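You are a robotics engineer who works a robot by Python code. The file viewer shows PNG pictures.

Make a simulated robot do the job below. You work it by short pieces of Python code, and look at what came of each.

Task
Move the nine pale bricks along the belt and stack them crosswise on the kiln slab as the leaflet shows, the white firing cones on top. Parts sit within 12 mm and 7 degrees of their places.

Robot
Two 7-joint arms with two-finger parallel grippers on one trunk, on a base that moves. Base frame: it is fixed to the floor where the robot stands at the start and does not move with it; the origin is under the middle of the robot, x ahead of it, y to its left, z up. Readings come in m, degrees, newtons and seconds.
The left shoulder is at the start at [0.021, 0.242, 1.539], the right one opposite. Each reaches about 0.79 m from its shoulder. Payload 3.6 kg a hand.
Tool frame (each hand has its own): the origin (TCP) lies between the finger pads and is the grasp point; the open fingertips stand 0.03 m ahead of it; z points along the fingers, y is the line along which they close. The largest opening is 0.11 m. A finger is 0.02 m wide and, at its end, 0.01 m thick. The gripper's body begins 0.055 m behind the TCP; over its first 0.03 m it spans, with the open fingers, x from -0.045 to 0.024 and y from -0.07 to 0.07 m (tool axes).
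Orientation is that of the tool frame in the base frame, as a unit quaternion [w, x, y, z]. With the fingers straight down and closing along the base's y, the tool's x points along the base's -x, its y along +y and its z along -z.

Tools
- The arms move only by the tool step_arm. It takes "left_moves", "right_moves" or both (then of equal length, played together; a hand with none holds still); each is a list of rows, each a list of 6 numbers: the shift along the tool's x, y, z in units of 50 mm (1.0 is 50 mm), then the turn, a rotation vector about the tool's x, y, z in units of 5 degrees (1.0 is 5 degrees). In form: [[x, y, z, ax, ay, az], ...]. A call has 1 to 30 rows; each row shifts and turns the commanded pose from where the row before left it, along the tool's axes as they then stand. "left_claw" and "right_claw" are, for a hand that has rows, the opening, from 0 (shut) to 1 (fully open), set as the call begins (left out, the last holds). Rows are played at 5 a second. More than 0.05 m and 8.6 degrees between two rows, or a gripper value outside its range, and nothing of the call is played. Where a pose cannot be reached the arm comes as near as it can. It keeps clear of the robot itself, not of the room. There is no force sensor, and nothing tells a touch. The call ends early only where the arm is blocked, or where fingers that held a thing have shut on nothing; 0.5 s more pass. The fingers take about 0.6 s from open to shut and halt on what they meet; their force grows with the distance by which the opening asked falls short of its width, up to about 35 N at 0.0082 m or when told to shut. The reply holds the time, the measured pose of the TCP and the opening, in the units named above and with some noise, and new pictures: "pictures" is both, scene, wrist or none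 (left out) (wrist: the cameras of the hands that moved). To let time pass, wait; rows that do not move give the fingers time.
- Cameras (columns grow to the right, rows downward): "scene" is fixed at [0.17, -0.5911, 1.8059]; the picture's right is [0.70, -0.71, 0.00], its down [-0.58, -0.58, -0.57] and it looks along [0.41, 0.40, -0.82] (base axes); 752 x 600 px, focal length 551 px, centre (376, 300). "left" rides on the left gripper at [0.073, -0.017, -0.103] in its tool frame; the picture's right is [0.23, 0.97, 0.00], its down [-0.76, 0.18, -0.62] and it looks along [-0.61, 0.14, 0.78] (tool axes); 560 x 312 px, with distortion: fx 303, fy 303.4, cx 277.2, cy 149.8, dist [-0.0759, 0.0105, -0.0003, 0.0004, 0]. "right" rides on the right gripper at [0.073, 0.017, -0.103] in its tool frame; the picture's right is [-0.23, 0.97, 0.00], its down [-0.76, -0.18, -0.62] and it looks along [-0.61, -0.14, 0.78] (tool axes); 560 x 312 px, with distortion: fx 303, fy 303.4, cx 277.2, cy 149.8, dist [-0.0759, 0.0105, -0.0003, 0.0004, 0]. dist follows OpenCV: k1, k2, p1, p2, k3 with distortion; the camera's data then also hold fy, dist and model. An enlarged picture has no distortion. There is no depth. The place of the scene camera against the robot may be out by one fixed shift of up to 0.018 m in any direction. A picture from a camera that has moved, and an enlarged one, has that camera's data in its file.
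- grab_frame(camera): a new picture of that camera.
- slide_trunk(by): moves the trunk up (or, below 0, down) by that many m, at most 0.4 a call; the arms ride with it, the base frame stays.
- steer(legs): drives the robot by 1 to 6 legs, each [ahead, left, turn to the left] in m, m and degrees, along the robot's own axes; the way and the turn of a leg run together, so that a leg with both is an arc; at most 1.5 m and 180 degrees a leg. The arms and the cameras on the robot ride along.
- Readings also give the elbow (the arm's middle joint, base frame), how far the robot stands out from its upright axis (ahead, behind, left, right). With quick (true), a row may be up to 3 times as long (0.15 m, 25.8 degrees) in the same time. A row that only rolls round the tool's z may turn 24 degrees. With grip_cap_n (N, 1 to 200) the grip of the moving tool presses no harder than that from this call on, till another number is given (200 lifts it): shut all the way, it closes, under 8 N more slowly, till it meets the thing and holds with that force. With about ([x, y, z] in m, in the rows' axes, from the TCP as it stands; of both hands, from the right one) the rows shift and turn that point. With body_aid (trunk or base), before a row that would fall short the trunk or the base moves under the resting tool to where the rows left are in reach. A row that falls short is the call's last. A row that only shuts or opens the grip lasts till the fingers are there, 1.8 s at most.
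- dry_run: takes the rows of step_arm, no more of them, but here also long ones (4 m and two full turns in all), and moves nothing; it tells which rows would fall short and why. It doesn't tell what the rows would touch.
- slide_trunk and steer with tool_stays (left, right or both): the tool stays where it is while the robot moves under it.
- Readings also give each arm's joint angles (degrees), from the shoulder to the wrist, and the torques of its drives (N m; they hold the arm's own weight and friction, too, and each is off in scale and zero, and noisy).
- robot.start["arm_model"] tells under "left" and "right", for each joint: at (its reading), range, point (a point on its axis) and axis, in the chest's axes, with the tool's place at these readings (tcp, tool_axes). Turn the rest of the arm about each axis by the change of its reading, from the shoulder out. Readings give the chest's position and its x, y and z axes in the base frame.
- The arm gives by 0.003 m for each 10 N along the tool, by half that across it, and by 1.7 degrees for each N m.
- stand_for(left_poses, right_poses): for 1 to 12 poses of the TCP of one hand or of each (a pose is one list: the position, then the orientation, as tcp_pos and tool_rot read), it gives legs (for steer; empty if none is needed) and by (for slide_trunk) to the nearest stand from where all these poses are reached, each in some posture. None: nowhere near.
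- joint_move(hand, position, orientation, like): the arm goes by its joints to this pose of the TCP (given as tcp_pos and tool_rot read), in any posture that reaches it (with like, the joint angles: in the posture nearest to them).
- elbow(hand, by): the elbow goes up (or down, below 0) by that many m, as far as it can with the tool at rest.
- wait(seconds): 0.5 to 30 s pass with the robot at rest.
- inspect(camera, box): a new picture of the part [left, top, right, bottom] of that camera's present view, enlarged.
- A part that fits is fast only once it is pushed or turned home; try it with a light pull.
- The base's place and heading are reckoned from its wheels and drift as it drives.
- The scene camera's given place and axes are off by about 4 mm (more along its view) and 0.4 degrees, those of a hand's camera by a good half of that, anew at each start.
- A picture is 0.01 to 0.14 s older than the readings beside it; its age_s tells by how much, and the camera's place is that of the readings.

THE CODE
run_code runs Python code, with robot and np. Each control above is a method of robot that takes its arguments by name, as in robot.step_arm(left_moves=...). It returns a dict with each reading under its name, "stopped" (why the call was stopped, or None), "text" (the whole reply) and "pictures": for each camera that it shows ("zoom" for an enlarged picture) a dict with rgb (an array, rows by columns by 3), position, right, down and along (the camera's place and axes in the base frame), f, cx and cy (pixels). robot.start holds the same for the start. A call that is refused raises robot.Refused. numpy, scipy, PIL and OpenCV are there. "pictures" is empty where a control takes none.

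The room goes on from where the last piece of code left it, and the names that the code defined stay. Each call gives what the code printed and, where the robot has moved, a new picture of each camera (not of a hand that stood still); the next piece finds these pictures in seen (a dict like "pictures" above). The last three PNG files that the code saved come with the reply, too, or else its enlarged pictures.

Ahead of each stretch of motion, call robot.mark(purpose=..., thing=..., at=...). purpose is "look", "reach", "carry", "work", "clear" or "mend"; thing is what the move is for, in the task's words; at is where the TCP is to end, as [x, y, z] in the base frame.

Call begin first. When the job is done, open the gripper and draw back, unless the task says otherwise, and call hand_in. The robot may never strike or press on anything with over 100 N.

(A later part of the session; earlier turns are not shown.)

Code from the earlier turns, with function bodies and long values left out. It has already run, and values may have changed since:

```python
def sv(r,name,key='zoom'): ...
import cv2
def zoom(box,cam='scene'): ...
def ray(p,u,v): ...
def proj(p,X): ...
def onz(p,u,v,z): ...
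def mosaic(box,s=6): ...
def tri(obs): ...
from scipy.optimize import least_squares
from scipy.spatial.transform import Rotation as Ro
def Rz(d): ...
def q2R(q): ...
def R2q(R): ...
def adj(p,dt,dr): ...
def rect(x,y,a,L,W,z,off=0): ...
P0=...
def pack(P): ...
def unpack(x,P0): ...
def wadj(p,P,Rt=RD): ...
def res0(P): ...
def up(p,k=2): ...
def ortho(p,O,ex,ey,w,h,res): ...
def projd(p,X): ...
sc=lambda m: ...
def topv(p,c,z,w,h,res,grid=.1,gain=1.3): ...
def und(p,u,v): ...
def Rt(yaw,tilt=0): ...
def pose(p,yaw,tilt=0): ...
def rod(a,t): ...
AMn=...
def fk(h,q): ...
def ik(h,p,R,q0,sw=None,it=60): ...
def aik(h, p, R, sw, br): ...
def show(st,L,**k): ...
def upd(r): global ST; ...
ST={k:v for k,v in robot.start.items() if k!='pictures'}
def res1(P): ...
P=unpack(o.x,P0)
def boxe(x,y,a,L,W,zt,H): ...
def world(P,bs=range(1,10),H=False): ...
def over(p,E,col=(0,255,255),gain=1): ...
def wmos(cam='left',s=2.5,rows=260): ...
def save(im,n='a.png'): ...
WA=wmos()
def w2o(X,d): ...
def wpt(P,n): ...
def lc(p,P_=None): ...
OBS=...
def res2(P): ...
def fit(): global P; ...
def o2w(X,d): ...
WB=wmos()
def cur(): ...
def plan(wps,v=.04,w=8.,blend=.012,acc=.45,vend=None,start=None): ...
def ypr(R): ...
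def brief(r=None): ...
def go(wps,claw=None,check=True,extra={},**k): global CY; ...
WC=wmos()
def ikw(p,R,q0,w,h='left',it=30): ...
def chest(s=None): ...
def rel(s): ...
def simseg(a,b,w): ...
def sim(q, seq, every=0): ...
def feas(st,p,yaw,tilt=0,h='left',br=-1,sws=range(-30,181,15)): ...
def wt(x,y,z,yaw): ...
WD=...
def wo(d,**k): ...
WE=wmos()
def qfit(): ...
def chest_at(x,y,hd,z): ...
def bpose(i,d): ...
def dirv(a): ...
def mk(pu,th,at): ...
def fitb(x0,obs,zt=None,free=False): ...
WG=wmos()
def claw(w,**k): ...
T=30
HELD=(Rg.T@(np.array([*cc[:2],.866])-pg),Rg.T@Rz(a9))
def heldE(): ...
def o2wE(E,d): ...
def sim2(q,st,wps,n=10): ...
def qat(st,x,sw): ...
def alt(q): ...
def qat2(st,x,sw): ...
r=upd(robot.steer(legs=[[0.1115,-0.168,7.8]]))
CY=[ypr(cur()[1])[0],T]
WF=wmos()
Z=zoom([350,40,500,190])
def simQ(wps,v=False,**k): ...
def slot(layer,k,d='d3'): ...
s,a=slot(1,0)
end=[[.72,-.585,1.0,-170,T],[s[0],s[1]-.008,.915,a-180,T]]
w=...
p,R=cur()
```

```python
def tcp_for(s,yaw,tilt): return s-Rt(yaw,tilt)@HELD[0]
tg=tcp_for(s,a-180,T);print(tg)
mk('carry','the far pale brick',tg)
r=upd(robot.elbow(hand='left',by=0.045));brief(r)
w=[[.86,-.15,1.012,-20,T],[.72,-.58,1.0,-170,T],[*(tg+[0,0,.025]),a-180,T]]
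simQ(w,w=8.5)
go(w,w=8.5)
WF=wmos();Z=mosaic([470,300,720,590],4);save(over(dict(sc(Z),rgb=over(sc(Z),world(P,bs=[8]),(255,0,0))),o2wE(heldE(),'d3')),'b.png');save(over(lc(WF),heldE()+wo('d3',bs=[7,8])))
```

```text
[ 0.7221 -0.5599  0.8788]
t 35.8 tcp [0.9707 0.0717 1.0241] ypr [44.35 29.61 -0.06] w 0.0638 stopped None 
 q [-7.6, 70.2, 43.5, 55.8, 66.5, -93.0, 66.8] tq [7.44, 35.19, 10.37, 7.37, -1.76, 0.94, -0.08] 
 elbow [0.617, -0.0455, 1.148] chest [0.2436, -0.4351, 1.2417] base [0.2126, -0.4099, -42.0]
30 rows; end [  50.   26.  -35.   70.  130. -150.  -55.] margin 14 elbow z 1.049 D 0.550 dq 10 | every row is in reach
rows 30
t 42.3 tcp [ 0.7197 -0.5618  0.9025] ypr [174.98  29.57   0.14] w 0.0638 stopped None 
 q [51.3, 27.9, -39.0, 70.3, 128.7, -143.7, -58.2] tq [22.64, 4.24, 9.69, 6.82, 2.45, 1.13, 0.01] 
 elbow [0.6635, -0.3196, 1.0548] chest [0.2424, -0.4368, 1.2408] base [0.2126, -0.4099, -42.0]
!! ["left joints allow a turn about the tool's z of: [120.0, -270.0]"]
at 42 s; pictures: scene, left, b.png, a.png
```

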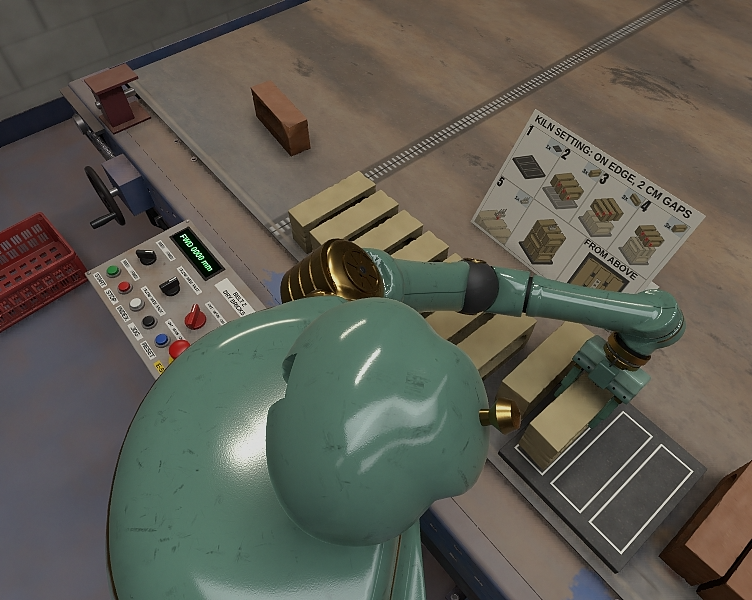

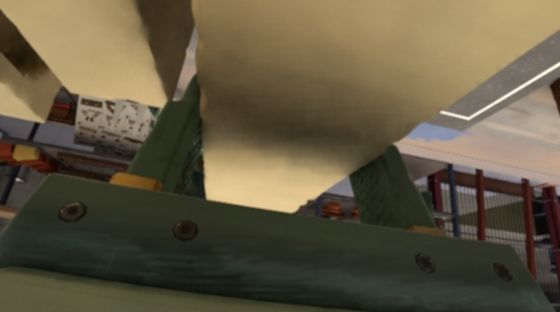

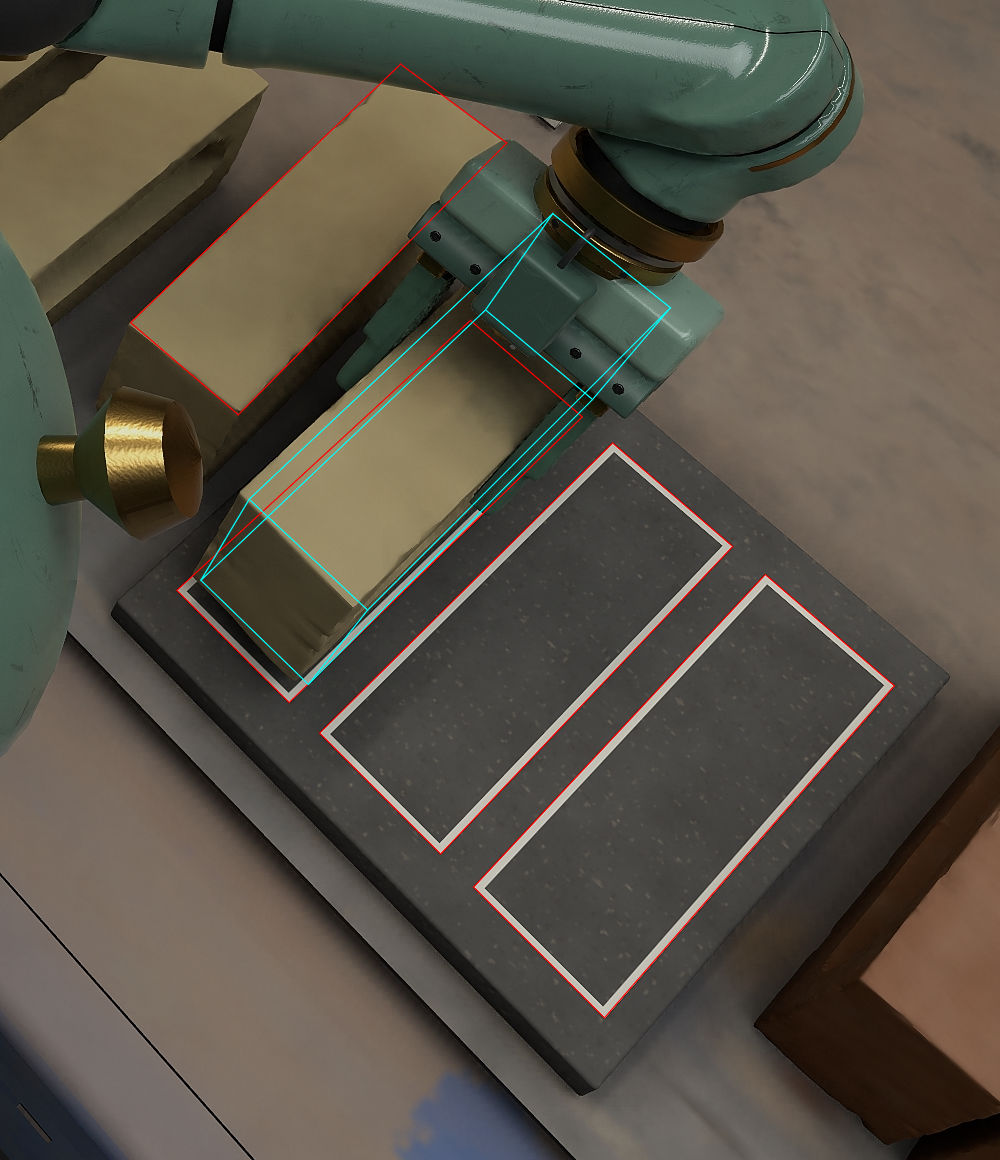

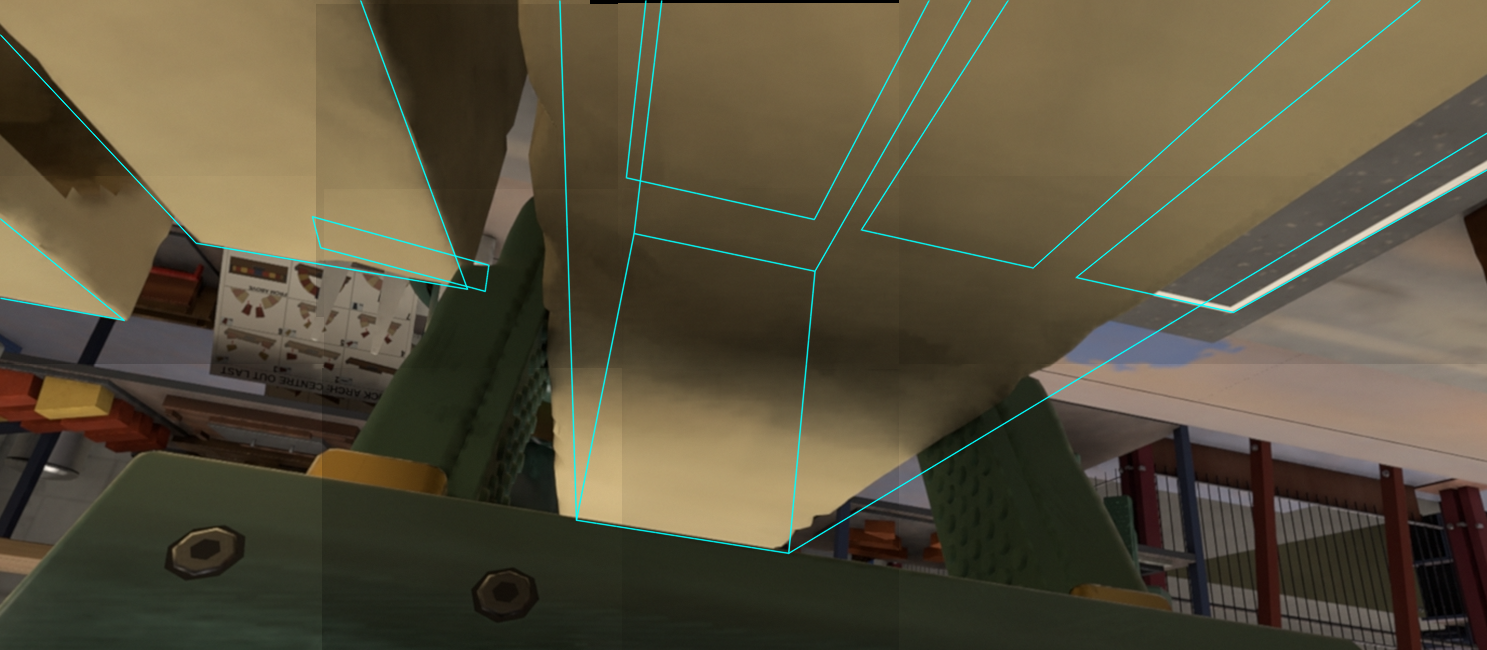

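```python
for W_ in (WA,WB,WC,WD,WE,WG,WF):
    print(W_['R'].T@(W_['position']-W_['tcp']),W_['position']-W_['tcp']-W_['R']@[.073,-.017,-.103],W_['R'].T@W_['along'])
for k in range(4):
    r=robot.grab_frame(camera='left');print(r['pictures']['left']['position'],r['pictures']['left']['along'],r.get('left_tcp_pos'),r.get('left_tool_rot'),r.get('clock'))
print(r['text'])
o,B=chest();print(B@fk('left',ST['left_joint angles'])[0]+o,cur()[0],seen['left']['position'],WF['position'])
```

```text
[ 0.0723 -0.0162 -0.1034] [ 0.001  -0.      0.0004] [-0.6072  0.1419  0.7817]
[ 0.0733 -0.0165 -0.1031] [0.0001 0.0006 0.0001] [-0.6066  0.1429  0.782 ]
[ 0.0725 -0.0162 -0.1016] [ 0.0006  0.0014 -0.0006] [-0.6063  0.1412  0.7825]
[ 0.0741 -0.0165 -0.1028] [-0.0009 -0.     -0.0009] [-0.6066  0.1392  0.7828]
[ 0.0741 -0.0162 -0.1027] [-0.0011  0.0002 -0.0009] [-0.6066  0.1369  0.7831]
[ 0.0724 -0.0173 -0.103 ] [0.0005 0.0001 0.0003] [-0.6065  0.1408  0.7826]
[ 0.0729 -0.0189 -0.1021] [-0.0004  0.0019 -0.0007] [-0.6084  0.1397  0.7813]
[ 0.8347 -0.5527  0.9553] [-0.9234 -0.0611 -0.379 ] None None None
[ 0.8347 -0.5527  0.9553] [-0.9234 -0.0611 -0.379 ] None None None
[ 0.8347 -0.5527  0.9553] [-0.9234 -0.0611 -0.379 ] None None None
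[ 0.8347 -0.5527  0.9553] [-0.9234 -0.0611 -0.379 ] None None None
taken
[ 0.7205 -0.5614  0.9027] [ 0.7197 -0.5618  0.9025] [ 0.8347 -0.5527  0.9553] [ 0.8347 -0.5527  0.9553]
at 42 s; pictures: none, as the robot has not moved
```

```python
def camR(p): return Ro.from_matrix(np.c_[p['right'],p['down'],p['along']]).as_matrix()
ALLW=(WA,WB,WC,WD,WE,WG,WF)
MR=Ro.from_matrix([W_['R'].T@camR(W_) for W_ in ALLW]).mean().as_matrix();MC_=np.array([.073,-.0168,-.1028])
def tcp_of(p):
    R=camR(p)@MR.T;return p['position']-R@MC_,R
for W_ in ALLW: W_['tcp'],W_['R']=tcp_of(W_)
def cur(): return tcp_of(robot.grab_frame(camera='left')['pictures']['left'])
_wmos=wmos
def wmos(**k):
    M=_wmos(**k);M['tcp'],M['R']=tcp_of(M);return M
OBS.append((WF,'d3',[(('b',8,0),(199,243)),(('b',8,3),(456,284)),(('b',7,3),(124,320)),(('s',2,3),(1231,315))]))
qfit();print({k:P[k] for k in('lt','lr','d2','d3','z0','dim','slab')})
p,R=cur();print(p,ypr(R),o2w(p+R@HELD[0],P['d3']))
hb=fitb([.713,-.565,-6],[(Z,None,[(0,(240,493)),(3,(357,605)),(4,(193,577)),(7,(301,682))])],zt=.909)
print(o2w(slot(1,0)[0],P['d3']),slot(1,0))
```

```text
{'lt': array([-0.0004, -0.0016,  0.0036]), 'lr': array([ 0.3813,  0.2473, -0.0614]), 'd2': array([0.0049, 0.0039, 0.5404]), 'd3': array([-0.0008,  0.0074,  1.1725]), 'z0': array([0.7686]), 'dim': array([0.2108, 0.0625, 0.0969]), 'slab': array([ 0.7042, -0.6506, -5.8938,  0.02  ,  0.2184,  0.0679,  0.0857])}
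[ 0.7193 -0.5596  0.9022] [174.88  29.66   0.21] [ 0.7123 -0.5678  0.9086]
[ 0.7096 -0.5642 -5.5305] [ 1.7  1.4  1.8  0.5 -1.  -0.6 -2.7 -1.4]
[ 0.713  -0.5653  0.8855] (array([ 0.7177, -0.5577,  0.8855]), np.float64(-4.721287392502566))
at 42 s; pictures: none, as the robot has not moved
```

```python
tg=np.array([p[0]+.002,p[1]+.0005,.879])
mk('carry','the far pale brick',tg)
go([[*(tg-[0,0,.004]),-185.1,T]],v=.01,vend=.3)
print(ST['left_joint torques'])
```

```text
rows 6
t 43.7 tcp [ 0.7231 -0.5574  0.879 ] ypr [174.56  30.02  -0.23] w 0.0638 stopped None 
 q [49.9, 25.3, -36.9, 65.4, 123.2, -142.5, -63.7] tq [20.49, 2.65, 7.39, 5.6, 1.44, 1.04, -0.02] 
 elbow [0.658, -0.3274, 1.0449] chest [0.2415, -0.4365, 1.2419] base [0.2126, -0.4099, -42.0]
!! ["left joints allow a turn about the tool's z of: [120.0, -260.0]"]
[20.49, 2.65, 7.39, 5.6, 1.44, 1.04, -0.02]
at 44 s; pictures: scene, left
```

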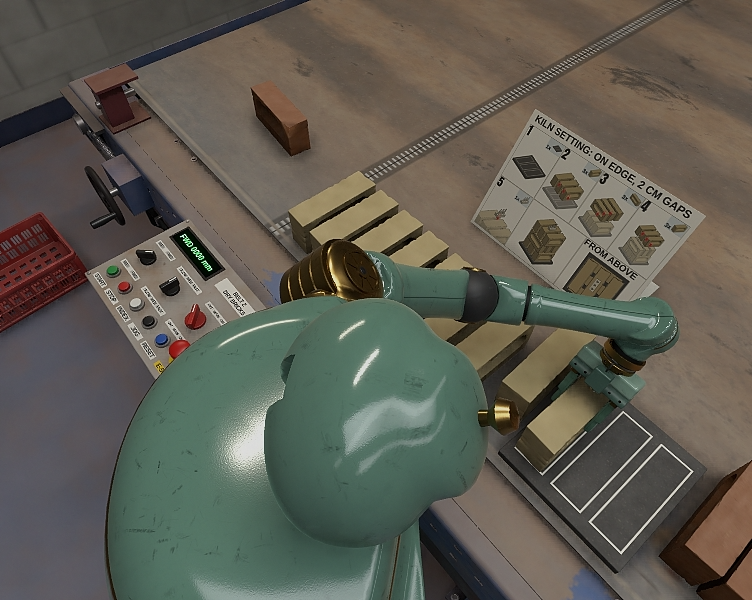

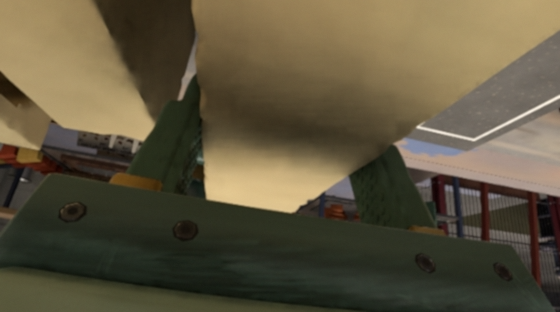

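```python
def slotE(layer,k,H=True):
    s,a=slot(layer,k);s=o2w(s,P['d3']);return boxe(s[0],s[1],P['slab'][2]+(0 if layer%2 else 90),*P['dim'][:2],s[2],P['dim'][2] if H else 0)
Z=mosaic([490,340,660,500],6);save(over(sc(Z),slotE(1,0),gain=1.4),'b.png');print(cur()[0])
```

```text
[ 0.7231 -0.5574  0.879 ]
at 44 s; pictures: b.png
```

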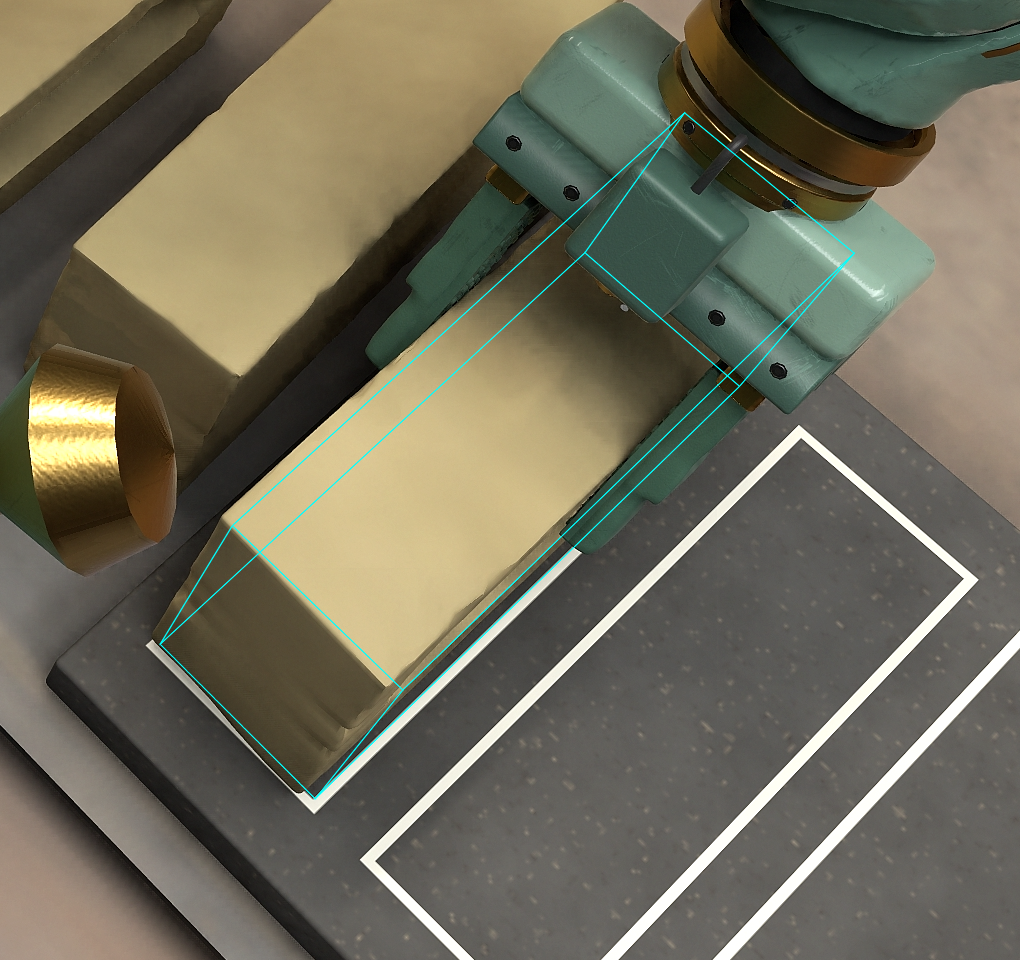

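```python
c8,a8=bpose(8,'d3');p,R=cur()
mk('clear','the first pale brick',p+[.01,0,.06])
claw(.08)
w=[[*(p+[.008,0,.065]),-185,27],[*(c8+[0,0,.075]),a8-180,0]]
simQ(w)
mk('reach','the second pale brick',c8)
go(w,v=.03)
WH=wmos();save(over(lc(WH),wo('d3',bs=[6,7,8])+[(w2o(A,P['d3']),w2o(B,P['d3'])) for A,B in slotE(1,0,False)]))
Z=mosaic([490,310,660,500],6);save(over(sc(Z),slotE(1,0,False)+world(P,bs=[8]),gain=1.4),'b.png')
```

```text
t 44.5 tcp [ 0.722  -0.5596  0.8774] ypr [174.6   29.98  -0.09] w 0.0795 stopped None 
 q [49.7, 25.0, -36.7, 65.0, 122.5, -142.2, -64.4] tq [13.8, 4.4, 4.11, 3.91, 0.4, 0.19, -0.04] 
 elbow [0.6552, -0.3274, 1.0471] chest [0.24, -0.4365, 1.2415] base [0.2126, -0.4099, -42.0]
!! ["left joints allow a turn about the tool's z of: [120.0, -260.0]"]
7 rows; end [  36.   46.  -27.  104.  108. -138.  -56.] margin 19 elbow z 1.051 D 0.533 dq 9 | every row is in reach
rows 8
t 46.6 tcp [ 0.7702 -0.4603  0.9399] ypr [178.19   0.13  -0.23] w 0.0795 stopped None 
 q [40.3, 49.6, -33.9, 103.8, 107.6, -131.5, -58.6] tq [11.0, 7.09, 5.88, 2.37, 0.09, -0.02, -0.03] 
 elbow [0.6712, -0.194, 1.0773] chest [0.2413, -0.4367, 1.2409] base [0.2126, -0.4099, -42.0]
!! ["left joints allow a turn about the tool's z of: [120.0, -230.0]"]
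at 47 s; pictures: scene, left, a.png, b.png
```

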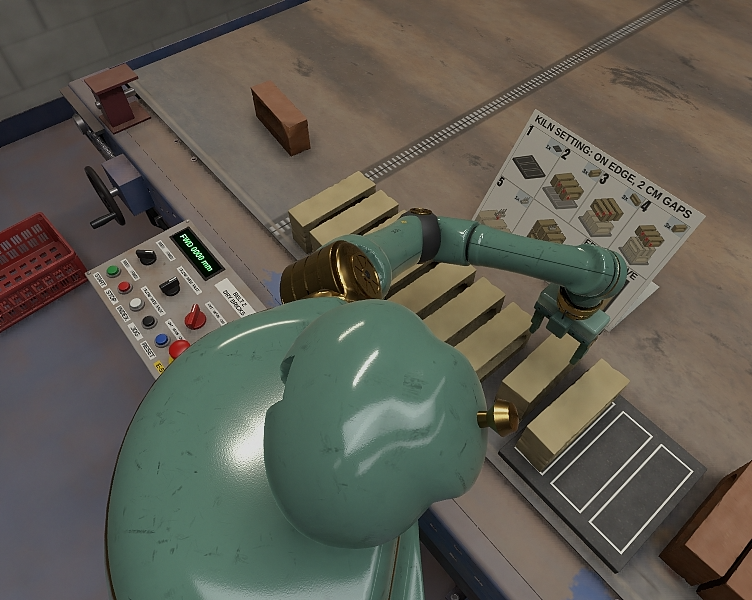

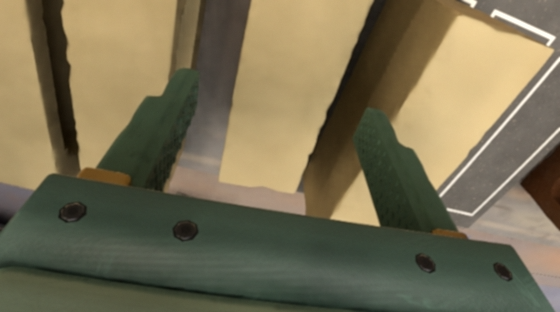

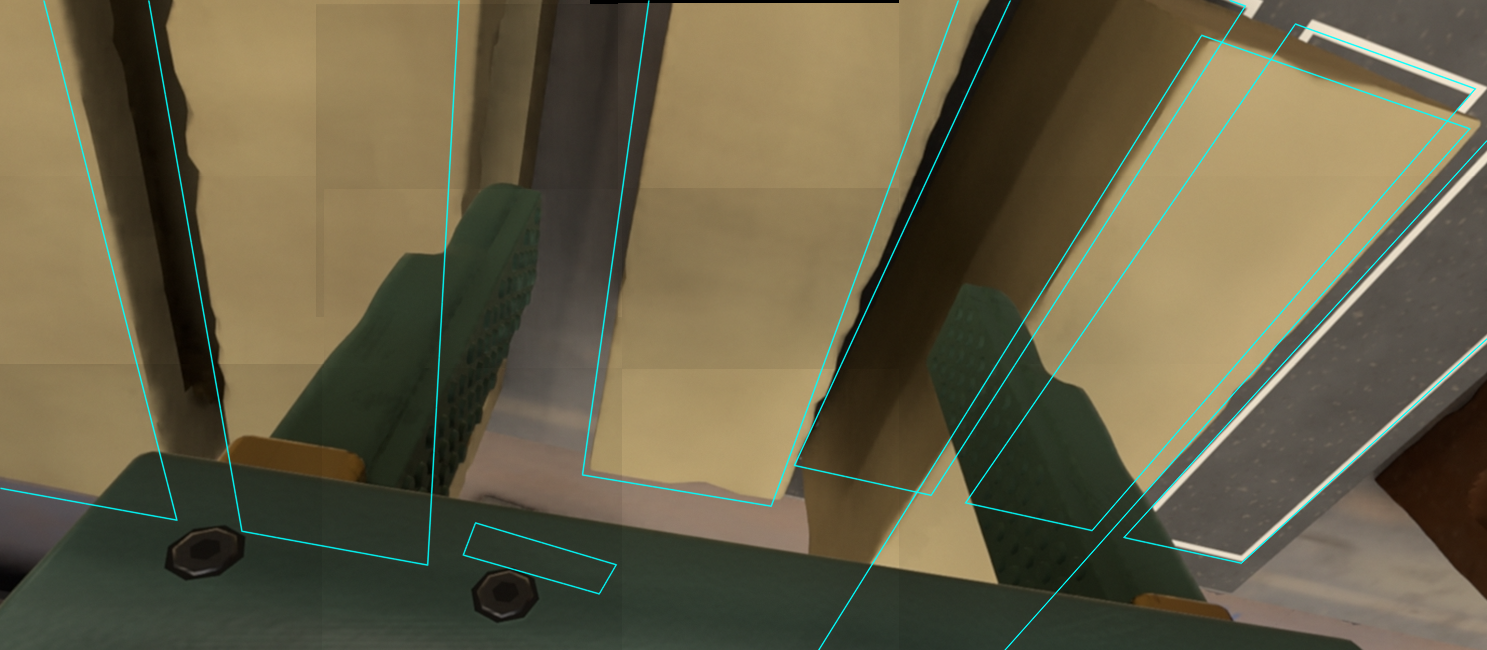

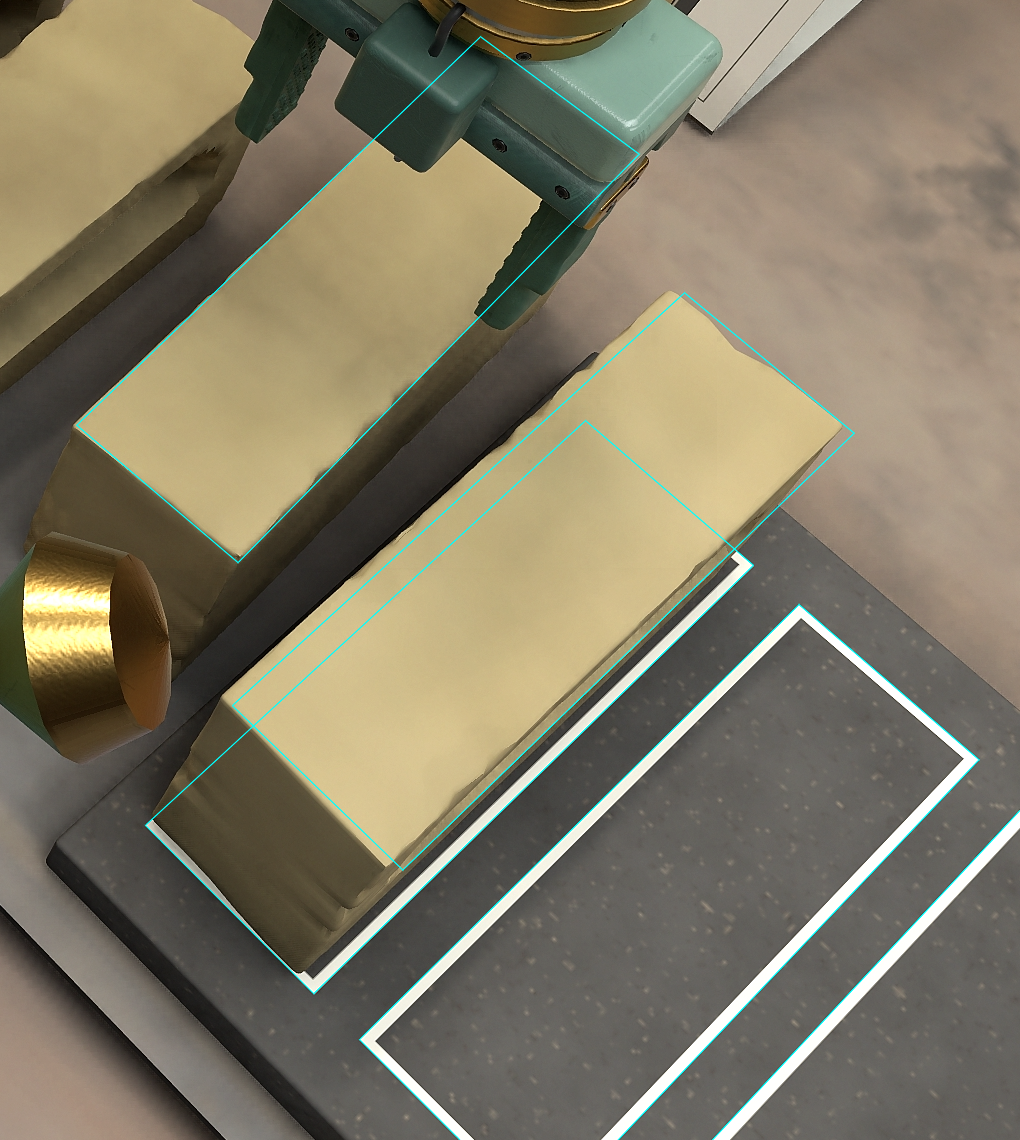

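```python
_wpt=wpt;LAY={}
def wpt(P,n):
    if n[0]=='p':
        L,W,Hh=P['dim'];z=P['z0'][0]+P['slab'][3]+Hh*(LAY[n[1]]-(n[2]>3));return rect(*P['p%d'%n[1]],L,W,z)[n[2]%4]
    return _wpt(P,n)
SOBS=[];_res2=res2
def res2(P):
    return np.concatenate([_res2(P)]+[(proj(adj(p,P['st'],P['sr']),[wpt(P,n) for n,_ in ob])-[u for _,u in ob]).ravel()/2.5 for p,ob in SOBS])
P0['p1']=[.712,-.562,-5.9];LAY[1]=1
SOBS.append((Z,[(('p',1,0),(221,695)),(('p',1,1),(671,290)),(('p',1,2),(842,427)),(('p',1,3),(388,868)),(('p',1,7),(302,975))]))
OBS.append((WH,'d3',[(('b',8,0),(590,469)),(('b',8,3),(780,500)),(('s',1,1),(1311,19)),(('s',1,2),(1489,87)),(('s',2,3),(1243,562)),(('p',1,1),(1212,37)),(('p',1,2),(1483,122))]))
qfit();print({k:P[k] for k in('lt','lr','d2','d3','z0','dim','slab','p1')})
def edges(Wp,c,a,name='a.png',res=.00025,hw=.0313):
    w,h=1100,1000;ex=-dirv(a+90);ey=-dirv(a)
    im=ortho(lc(Wp),c,ex,ey,w,h,res).copy();f=im.astype(float)
    g=cv2.GaussianBlur(f[...,0]+f[...,1]-f[...,2],(0,0),2);gx=np.gradient(g,axis=1)
    bad=cv2.dilate(((f[...,1]>f[...,0]*.97)|(f.sum(2)<5)).astype(np.uint8),np.ones((9,9)))>0
    pts=[]
    for s in(-1,1):
        u0=int(w/2+s*hw/res)
        for v in range(100,900,8):
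            seg=-s*gx[v,u0-36:u0+37];k=seg.argmax();u=u0-36+k
            if seg[k]>3 and 0<k<72 and not bad[v,u-s*6] and not (f[v,u+s*8,1]>f[v,u+s*8,0]*1.08): pts.append((s,u,v))
    pts=np.array(pts);x=(h/2-pts[:,2])*res;y=(w/2-pts[:,1])*res
    o=least_squares(lambda t:(t[0]+t[1]*x-pts[:,0]*t[2]-y)*1000,[0,0,hw],loss='cauchy',f_scale=.7,x_scale=[.001,.01,.001])
    im=np.clip(im*1.3,0,255).astype(np.uint8)
    for s,u,v in pts: cv2.circle(im,(int(u),int(v)),1,(255,0,0),-1)
    cv2.rectangle(im,(int(w/2-hw/res),int(h/2-.1054/res)),(int(w/2+hw/res),int(h/2+.1054/res)),(0,255,255),1)
    save(im,name);print('edges n',(pts[:,0]<0).sum(),(pts[:,0]>0).sum(),'lat %.1f mm yaw %.2f width %.1f'%(o.x[0]*1000,np.degrees(o.x[1]),o.x[2]*2000));return o.x
c8,a8=bpose(8,'d3');print(c8,a8);e=edges(WH,c8,a8)
```

```text
{'lt': array([ 0.0001, -0.0017,  0.0031]), 'lr': array([0.3173, 0.1157, 0.0464]), 'd2': array([0.0065, 0.004 , 0.5202]), 'd3': array([0.0062, 0.0043, 0.5886]), 'z0': array([0.7702]), 'dim': array([0.2103, 0.0622, 0.0973]), 'slab': array([ 0.7026, -0.6494, -5.8954,  0.0205,  0.2176,  0.0676,  0.0854]), 'p1': array([ 0.7101, -0.5613, -5.8721])}
[ 0.7728 -0.4648  0.8674] -2.0818297049884316
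edges n 66 73 lat -1.1 mm yaw -0.62 width 62.5
at 47 s; pictures: a.png
```

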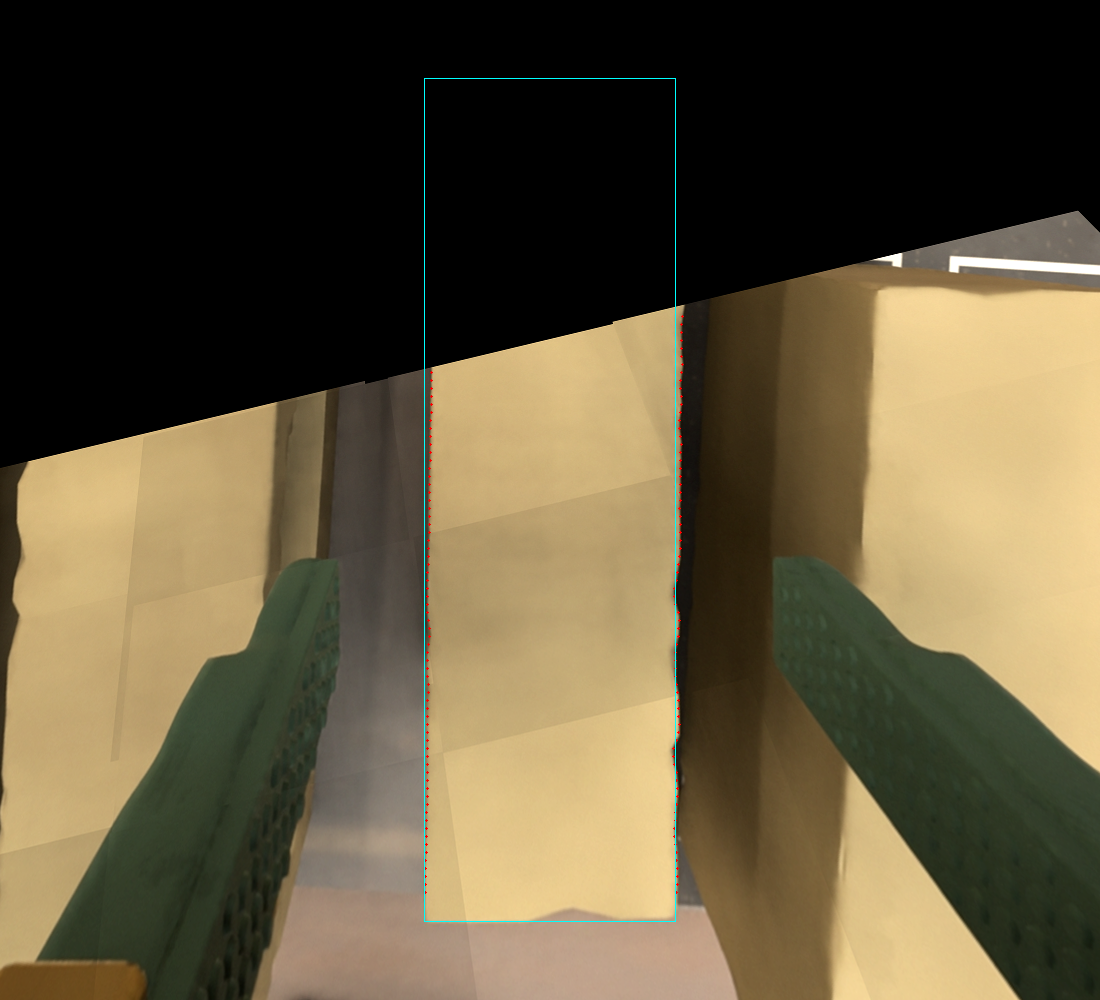

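```python
DZ=.002
c=c8+e[0]*dirv(a8+90);a=a8+np.degrees(e[1])*.6
mk('reach','the second pale brick',c+[0,0,DZ])
go([[*(c+[0,0,.05]),a-180,0],[*(c+[0,0,DZ]),a-180,0]],v=.025,blend=.006,vend=.35)
WI=wmos();e=edges(WI,c,a);print(Rz(a).T@(cur()[0]-c))
```

```text
rows 6
t 48.2 tcp [ 0.7724 -0.4668  0.8702] ypr [177.72  -0.04  -0.12] w 0.0795 stopped None 
 q [33.2, 43.2, -31.8, 96.1, 91.5, -121.2, -71.4] tq [10.01, 8.12, 5.55, 3.49, -0.05, 0.02, -0.03] 
 elbow [0.6463, -0.2073, 1.0398] chest [0.2414, -0.4369, 1.2409] base [0.2126, -0.4099, -42.0]
!! ["left joints allow a turn about the tool's z of: [100.0, -240.0]"]
edges n 41 44 lat -0.5 mm yaw -0.52 width 62.6
[-0.0004 -0.0009  0.0028]
at 48 s; pictures: scene, left, a.png
```

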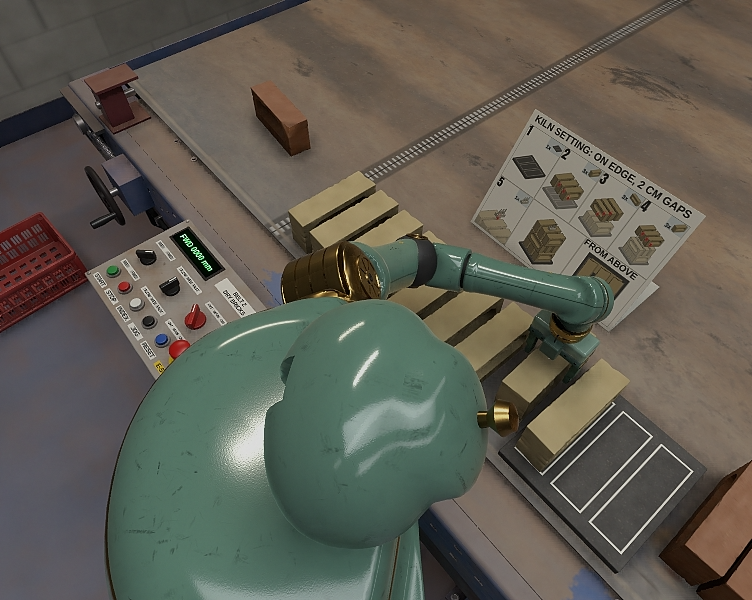

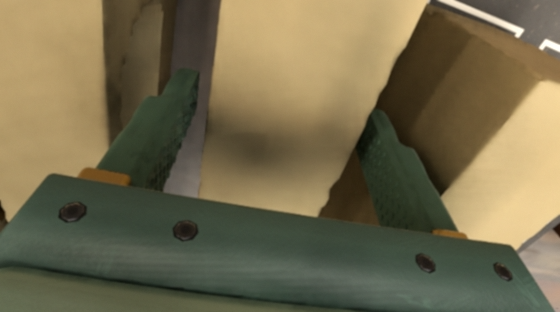

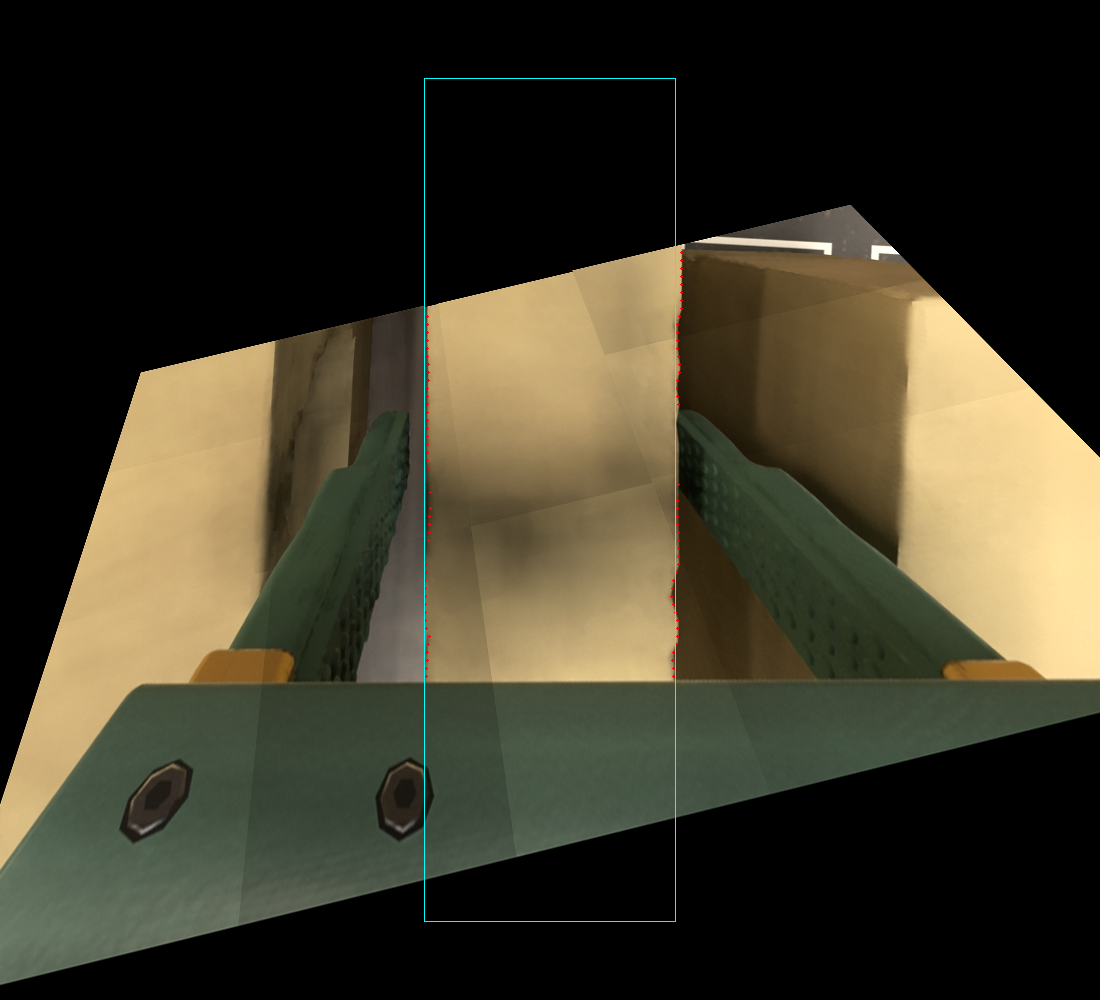

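```python
def grip(c,a):
    global HELD
    claw(0);pg,Rg=cur();assert .061<ST['left_width']<.067
    h=Rg.T@(c-pg);h[1]=0;HELD=(h,Rg.T@Rz(ypr(Rg)[0]));print('held',h)
grip(c,a)
s,sa=slot(1,1);tg=tcp_for(s,sa,0);p,R=cur()
w=[[p[0],p[1],1.005,a-180,0],[p[0]-.004,p[1]-.012,1.025,a-170,0],[tg[0]+.004,tg[1]+.008,1.025,sa-10,0],[tg[0],tg[1]-.002,1.0,sa,0],[tg[0],tg[1],tg[2]+.045,sa,0]]
simQ(w,w=8.5,v=.045)
mk('carry','the second pale brick',tg)
go(w,w=8.5,v=.045)
def placedE(H=False): 
    return sum([boxe(*P['p%d'%k],*P['dim'][:2],P['z0'][0]+P['slab'][3]+P['dim'][2]*LAY[k],P['dim'][2] if H else 0) for k in LAY],[])
def w2oE(E): return [(w2o(A,P['d3']),w2o(B,P['d3'])) for A,B in E]
def hover(box=[490,290,740,590]):
    global WH,Z
    WH=wmos();save(over(lc(WH),heldE()[:4]+wo('d3',bs=[])+w2oE(placedE())))
    Z=mosaic(box,4);save(over(sc(Z),o2wE(heldE(),'d3'),gain=1.3),'b.png');print('off',Rz(sa).T@(cur()[0]-tg))
hover()
```

```text
t 48.9 tcp [ 0.7714 -0.4661  0.8695] ypr [177.63  -0.04  -0.05] w 0.0638 stopped None 
 q [33.1, 43.3, -31.8, 96.2, 91.4, -121.1, -71.5] tq [11.23, 7.76, 6.61, 3.84, -0.45, 0.54, -0.18] 
 elbow [0.6463, -0.2073, 1.0398] chest [0.2413, -0.4368, 1.2409] base [0.2126, -0.4099, -42.0]
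!! ["left joints allow a turn about the tool's z of: [100.0, -240.0]"]
held [0.0013 0.     0.0021]
[   0.771   -0.466    0.88  -182.452    0.   ] [  34.   44.  -32.   98.   94. -123.  -70.] [ 0.653 -0.203  1.044]
[   0.771   -0.466    0.908 -182.452    0.   ] [  37.   47.  -33.  101.  100. -127.  -65.] [ 0.663 -0.201  1.057]
[   0.771   -0.466    0.948 -182.452    0.   ] [  42.   49.  -34.  104.  109. -132.  -58.] [ 0.677 -0.199  1.078]
[   0.771   -0.466    0.987 -182.379    0.   ] [  48.   52.  -37.  106.  118. -137.  -52.] [ 0.69  -0.198  1.103]
[   0.769   -0.473    1.017 -176.447    0.   ] [  55.   54.  -42.  106.  124. -139.  -42.] [ 0.701 -0.204  1.125]
[   0.766   -0.482    1.025 -168.096    0.   ] [  59.   53.  -45.  106.  125. -139.  -32.] [ 0.706 -0.211  1.133]
[   0.763   -0.491    1.025 -159.744    0.   ] [  61.   52.  -48.  105.  125. -137.  -23.] [ 0.709 -0.218  1.137]
[   0.761   -0.499    1.025 -151.393    0.   ] [  63.   52.  -50.  105.  124. -136.  -15.] [ 0.711 -0.224  1.14 ]
[   0.758   -0.508    1.025 -143.041    0.   ] [  65.   51.  -53.  104.  124. -135.   -6.] [ 0.713 -0.231  1.143]
[   0.756   -0.516    1.025 -134.69     0.   ] [  67.   50.  -55.  103.  123. -133.    2.] [ 0.715 -0.238  1.146]
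[   0.753   -0.525    1.025 -126.338    0.   ] [  68.   49.  -57.  102.  123. -132.   10.] [ 0.717 -0.245  1.15 ]
[   0.75    -0.533    1.025 -117.987    0.   ] [  70.   48.  -59.  102.  123. -131.   19.] [ 0.718 -0.252  1.153]
[   0.748   -0.542    1.025 -109.635    0.   ] [  72.   47.  -61.  101.  122. -130.   27.] [ 0.719 -0.26   1.156]
[   0.745   -0.55     1.025 -101.284    0.   ] [  73.   46.  -63.  100.  122. -129.   36.] [ 0.72  -0.267  1.159]
[  0.742  -0.559   1.025 -92.932   0.   ] [  75.   45.  -65.   99.  122. -127.   44.] [ 0.721 -0.275  1.163]
[  0.74   -0.567   1.025 -84.58    0.   ] [  76.   43.  -67.   98.  121. -126.   52.] [ 0.722 -0.282  1.166]
[  0.737  -0.576   1.025 -76.229   0.   ] [  77.   42.  -68.   97.  121. -125.   60.] [ 0.722 -0.29   1.17 ]
[  0.734  -0.584   1.025 -67.877   0.   ] [  79.   41.  -70.   96.  121. -124.   69.] [ 0.723 -0.298  1.173]
[  0.732  -0.592   1.025 -59.526   0.   ] [  80.   40.  -72.   94.  121. -122.   77.] [ 0.722 -0.306  1.177]
[  0.729  -0.601   1.025 -51.174   0.   ] [  81.   38.  -73.   93.  120. -121.   85.] [ 0.722 -0.314  1.181]
[  0.726  -0.609   1.025 -42.823   0.   ] [  82.   37.  -75.   92.  120. -120.   93.] [ 0.722 -0.322  1.185]
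[  0.724  -0.618   1.025 -34.471   0.   ] [  84.   36.  -76.   91.  120. -119.  101.] [ 0.721 -0.33   1.188]
[  0.721  -0.626   1.025 -26.12    0.   ] [  85.   34.  -78.   89.  120. -117.  109.] [ 0.72  -0.338  1.192]
[  0.719  -0.635   1.024 -17.768   0.   ] [  86.   33.  -79.   88.  120. -116.  117.] [ 0.718 -0.346  1.196]
[ 0.715 -0.643  1.01  -9.417  0.   ] [  85.   31.  -81.   86.  118. -114.  124.] [ 0.715 -0.354  1.191]
[ 0.714 -0.646  0.974 -5.317  0.   ] [  81.   30.  -81.   84.  112. -109.  125.] [ 0.711 -0.357  1.171]
[ 0.714 -0.646  0.946 -5.307  0.   ] [  78.   30.  -81.   83.  108. -106.  123.] [ 0.706 -0.357  1.154]
[ 0.714 -0.645  0.935 -5.307  0.   ] [  77.   29.  -81.   82.  107. -105.  122.] [ 0.705 -0.357  1.149]
28 rows; end [  77.   29.  -81.   82.  107. -105.  122.] margin 25 elbow z 1.044 D 0.491 dq 11 | every row is in reach
rows 28
t 55.7 tcp [ 0.7151 -0.6463  0.9346] ypr [-5.17  0.01  0.01] w 0.0637 stopped None 
 q [75.9, 29.0, -79.8, 81.8, 106.4, -106.3, 122.1] tq [25.41, 1.45, 13.81, 3.01, 0.03, 0.09, -0.1] 
 elbow [0.7022, -0.3574, 1.1479] chest [0.2434, -0.4376, 1.2413] base [0.2126, -0.4099, -42.0]
!! ["left joints allow a turn about the tool's z of: [300.0, -50.0]"]
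off [ 0.0015 -0.001   0.0446]
at 56 s; pictures: scene, left, a.png, b.png
```

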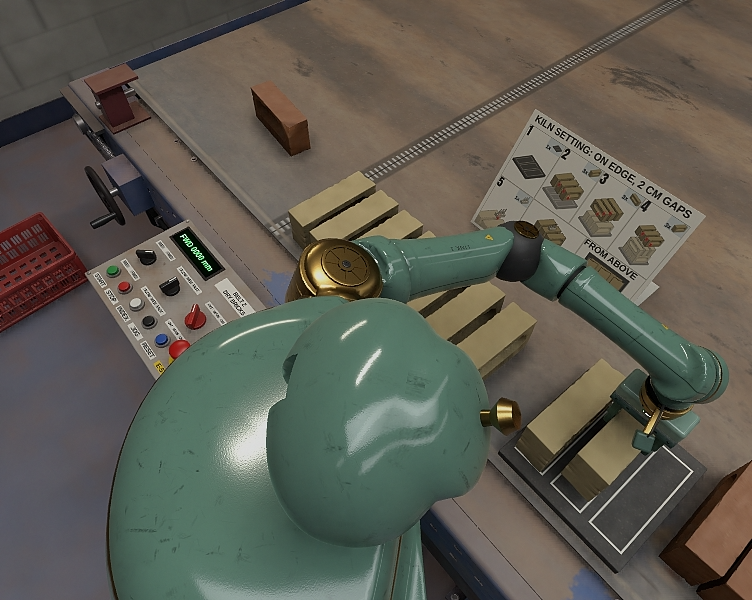

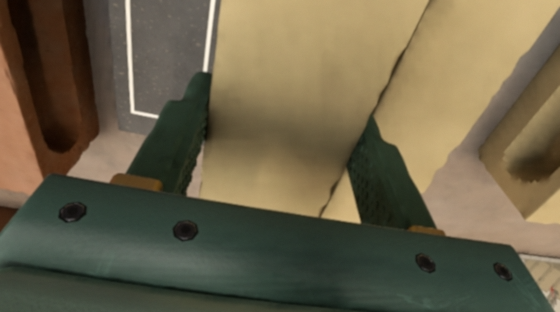

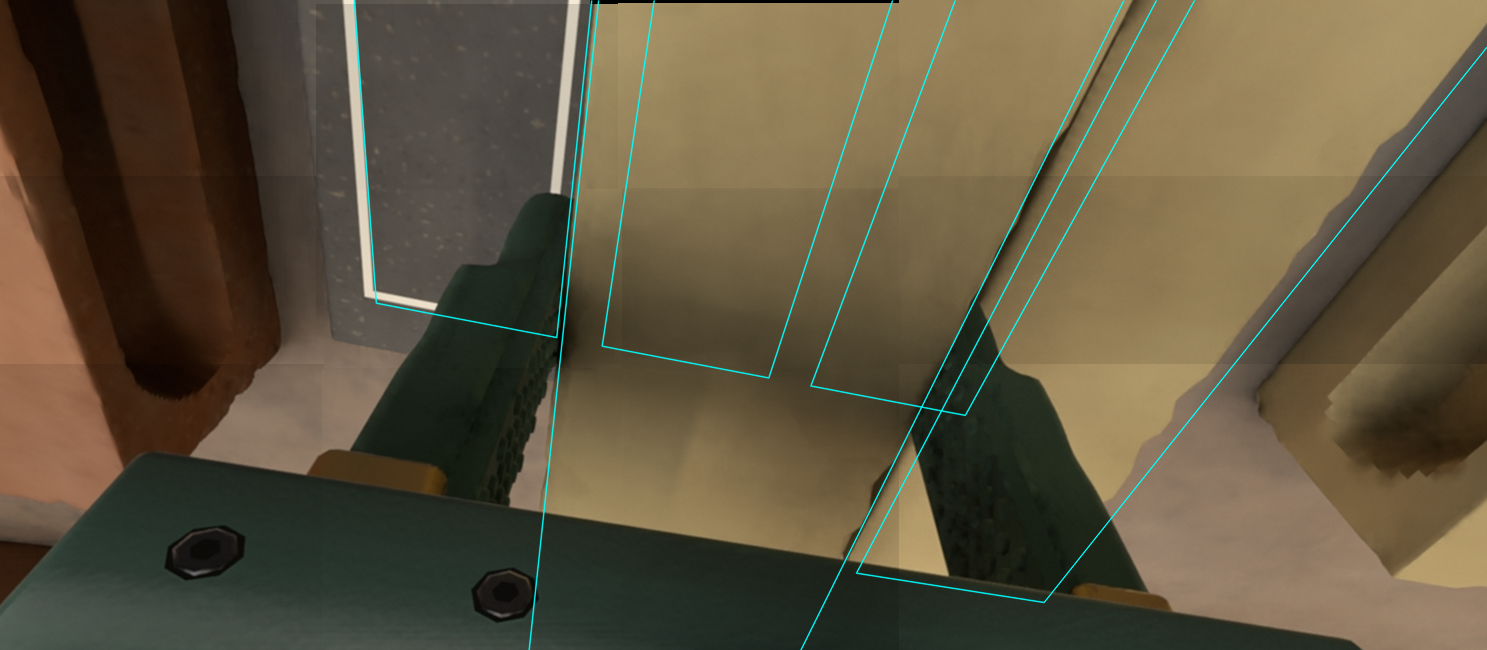

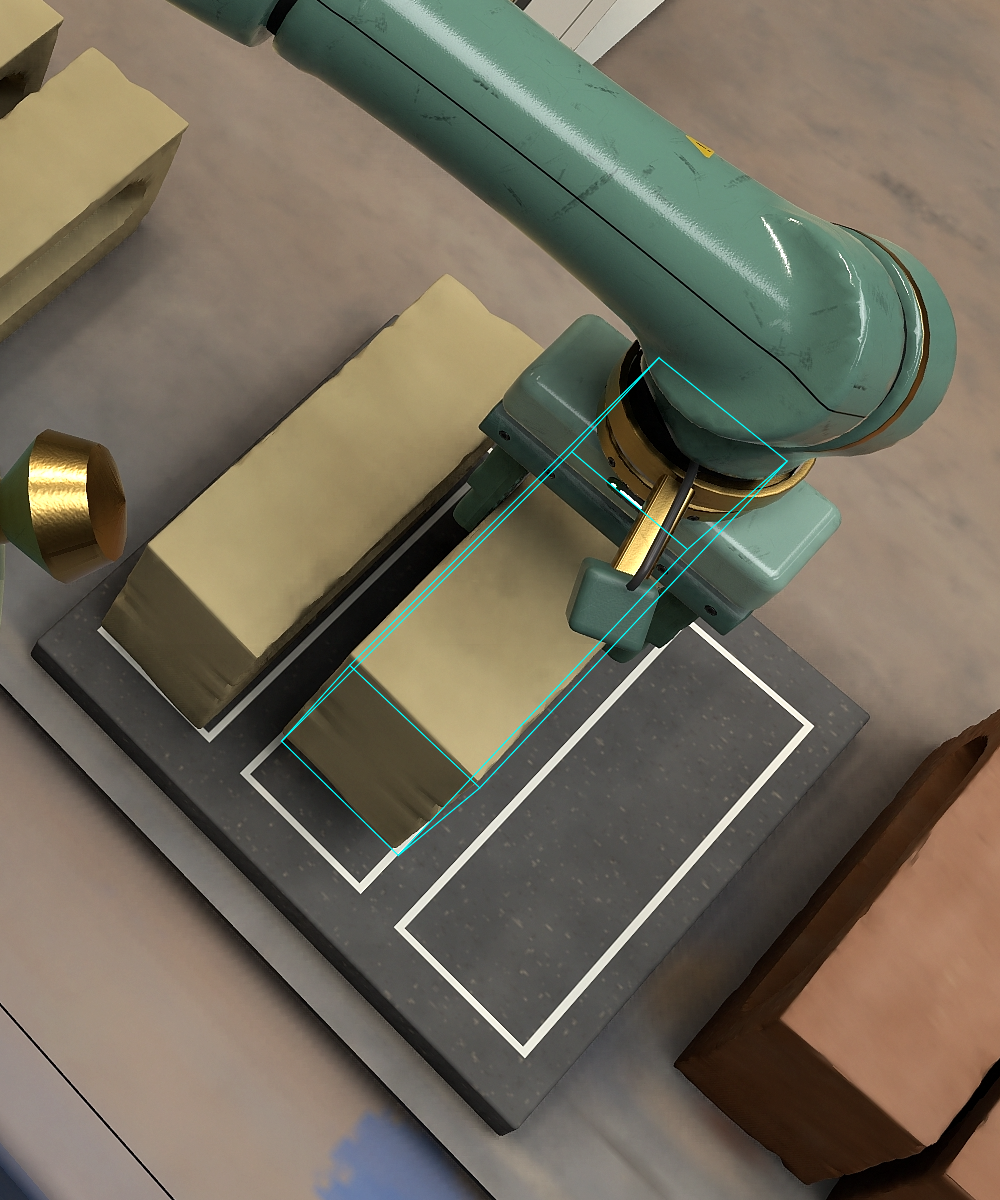

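```python
def setdown(tg,yaw,tilt,name):
    mk('carry',name,tg)
    go([[*(tg+[0,0,.028]),yaw,tilt],[*(tg-[0,0,.0045]),yaw,tilt]],v=.016,blend=.005,vend=.25)
    print('rest off',Rz(sa).T@(cur()[0]-tg))
COR=np.array([-.0025,-.003,0])
setdown(tg+COR,sa,0,'the second pale brick')
Z=mosaic([510,370,690,560],6);save(over(sc(Z),slotE(1,1),gain=1.4),'b.png')
```

```text
rows 7
t 57.4 tcp [ 0.7092 -0.648   0.8886] ypr [-5.08  0.31  0.01] w 0.0637 stopped None 
 q [71.1, 26.9, -80.2, 77.9, 99.6, -100.6, 118.3] tq [23.26, 2.15, 11.83, 2.73, -0.31, -0.06, -0.09] 
 elbow [0.6901, -0.3618, 1.1232] chest [0.2412, -0.4375, 1.2426] base [0.2126, -0.4099, -42.0]
!! ["left joints allow a turn about the tool's z of: [290.0, -50.0]"]
rest off [-0.0021  0.     -0.0014]
at 57 s; pictures: scene, left, b.png
```

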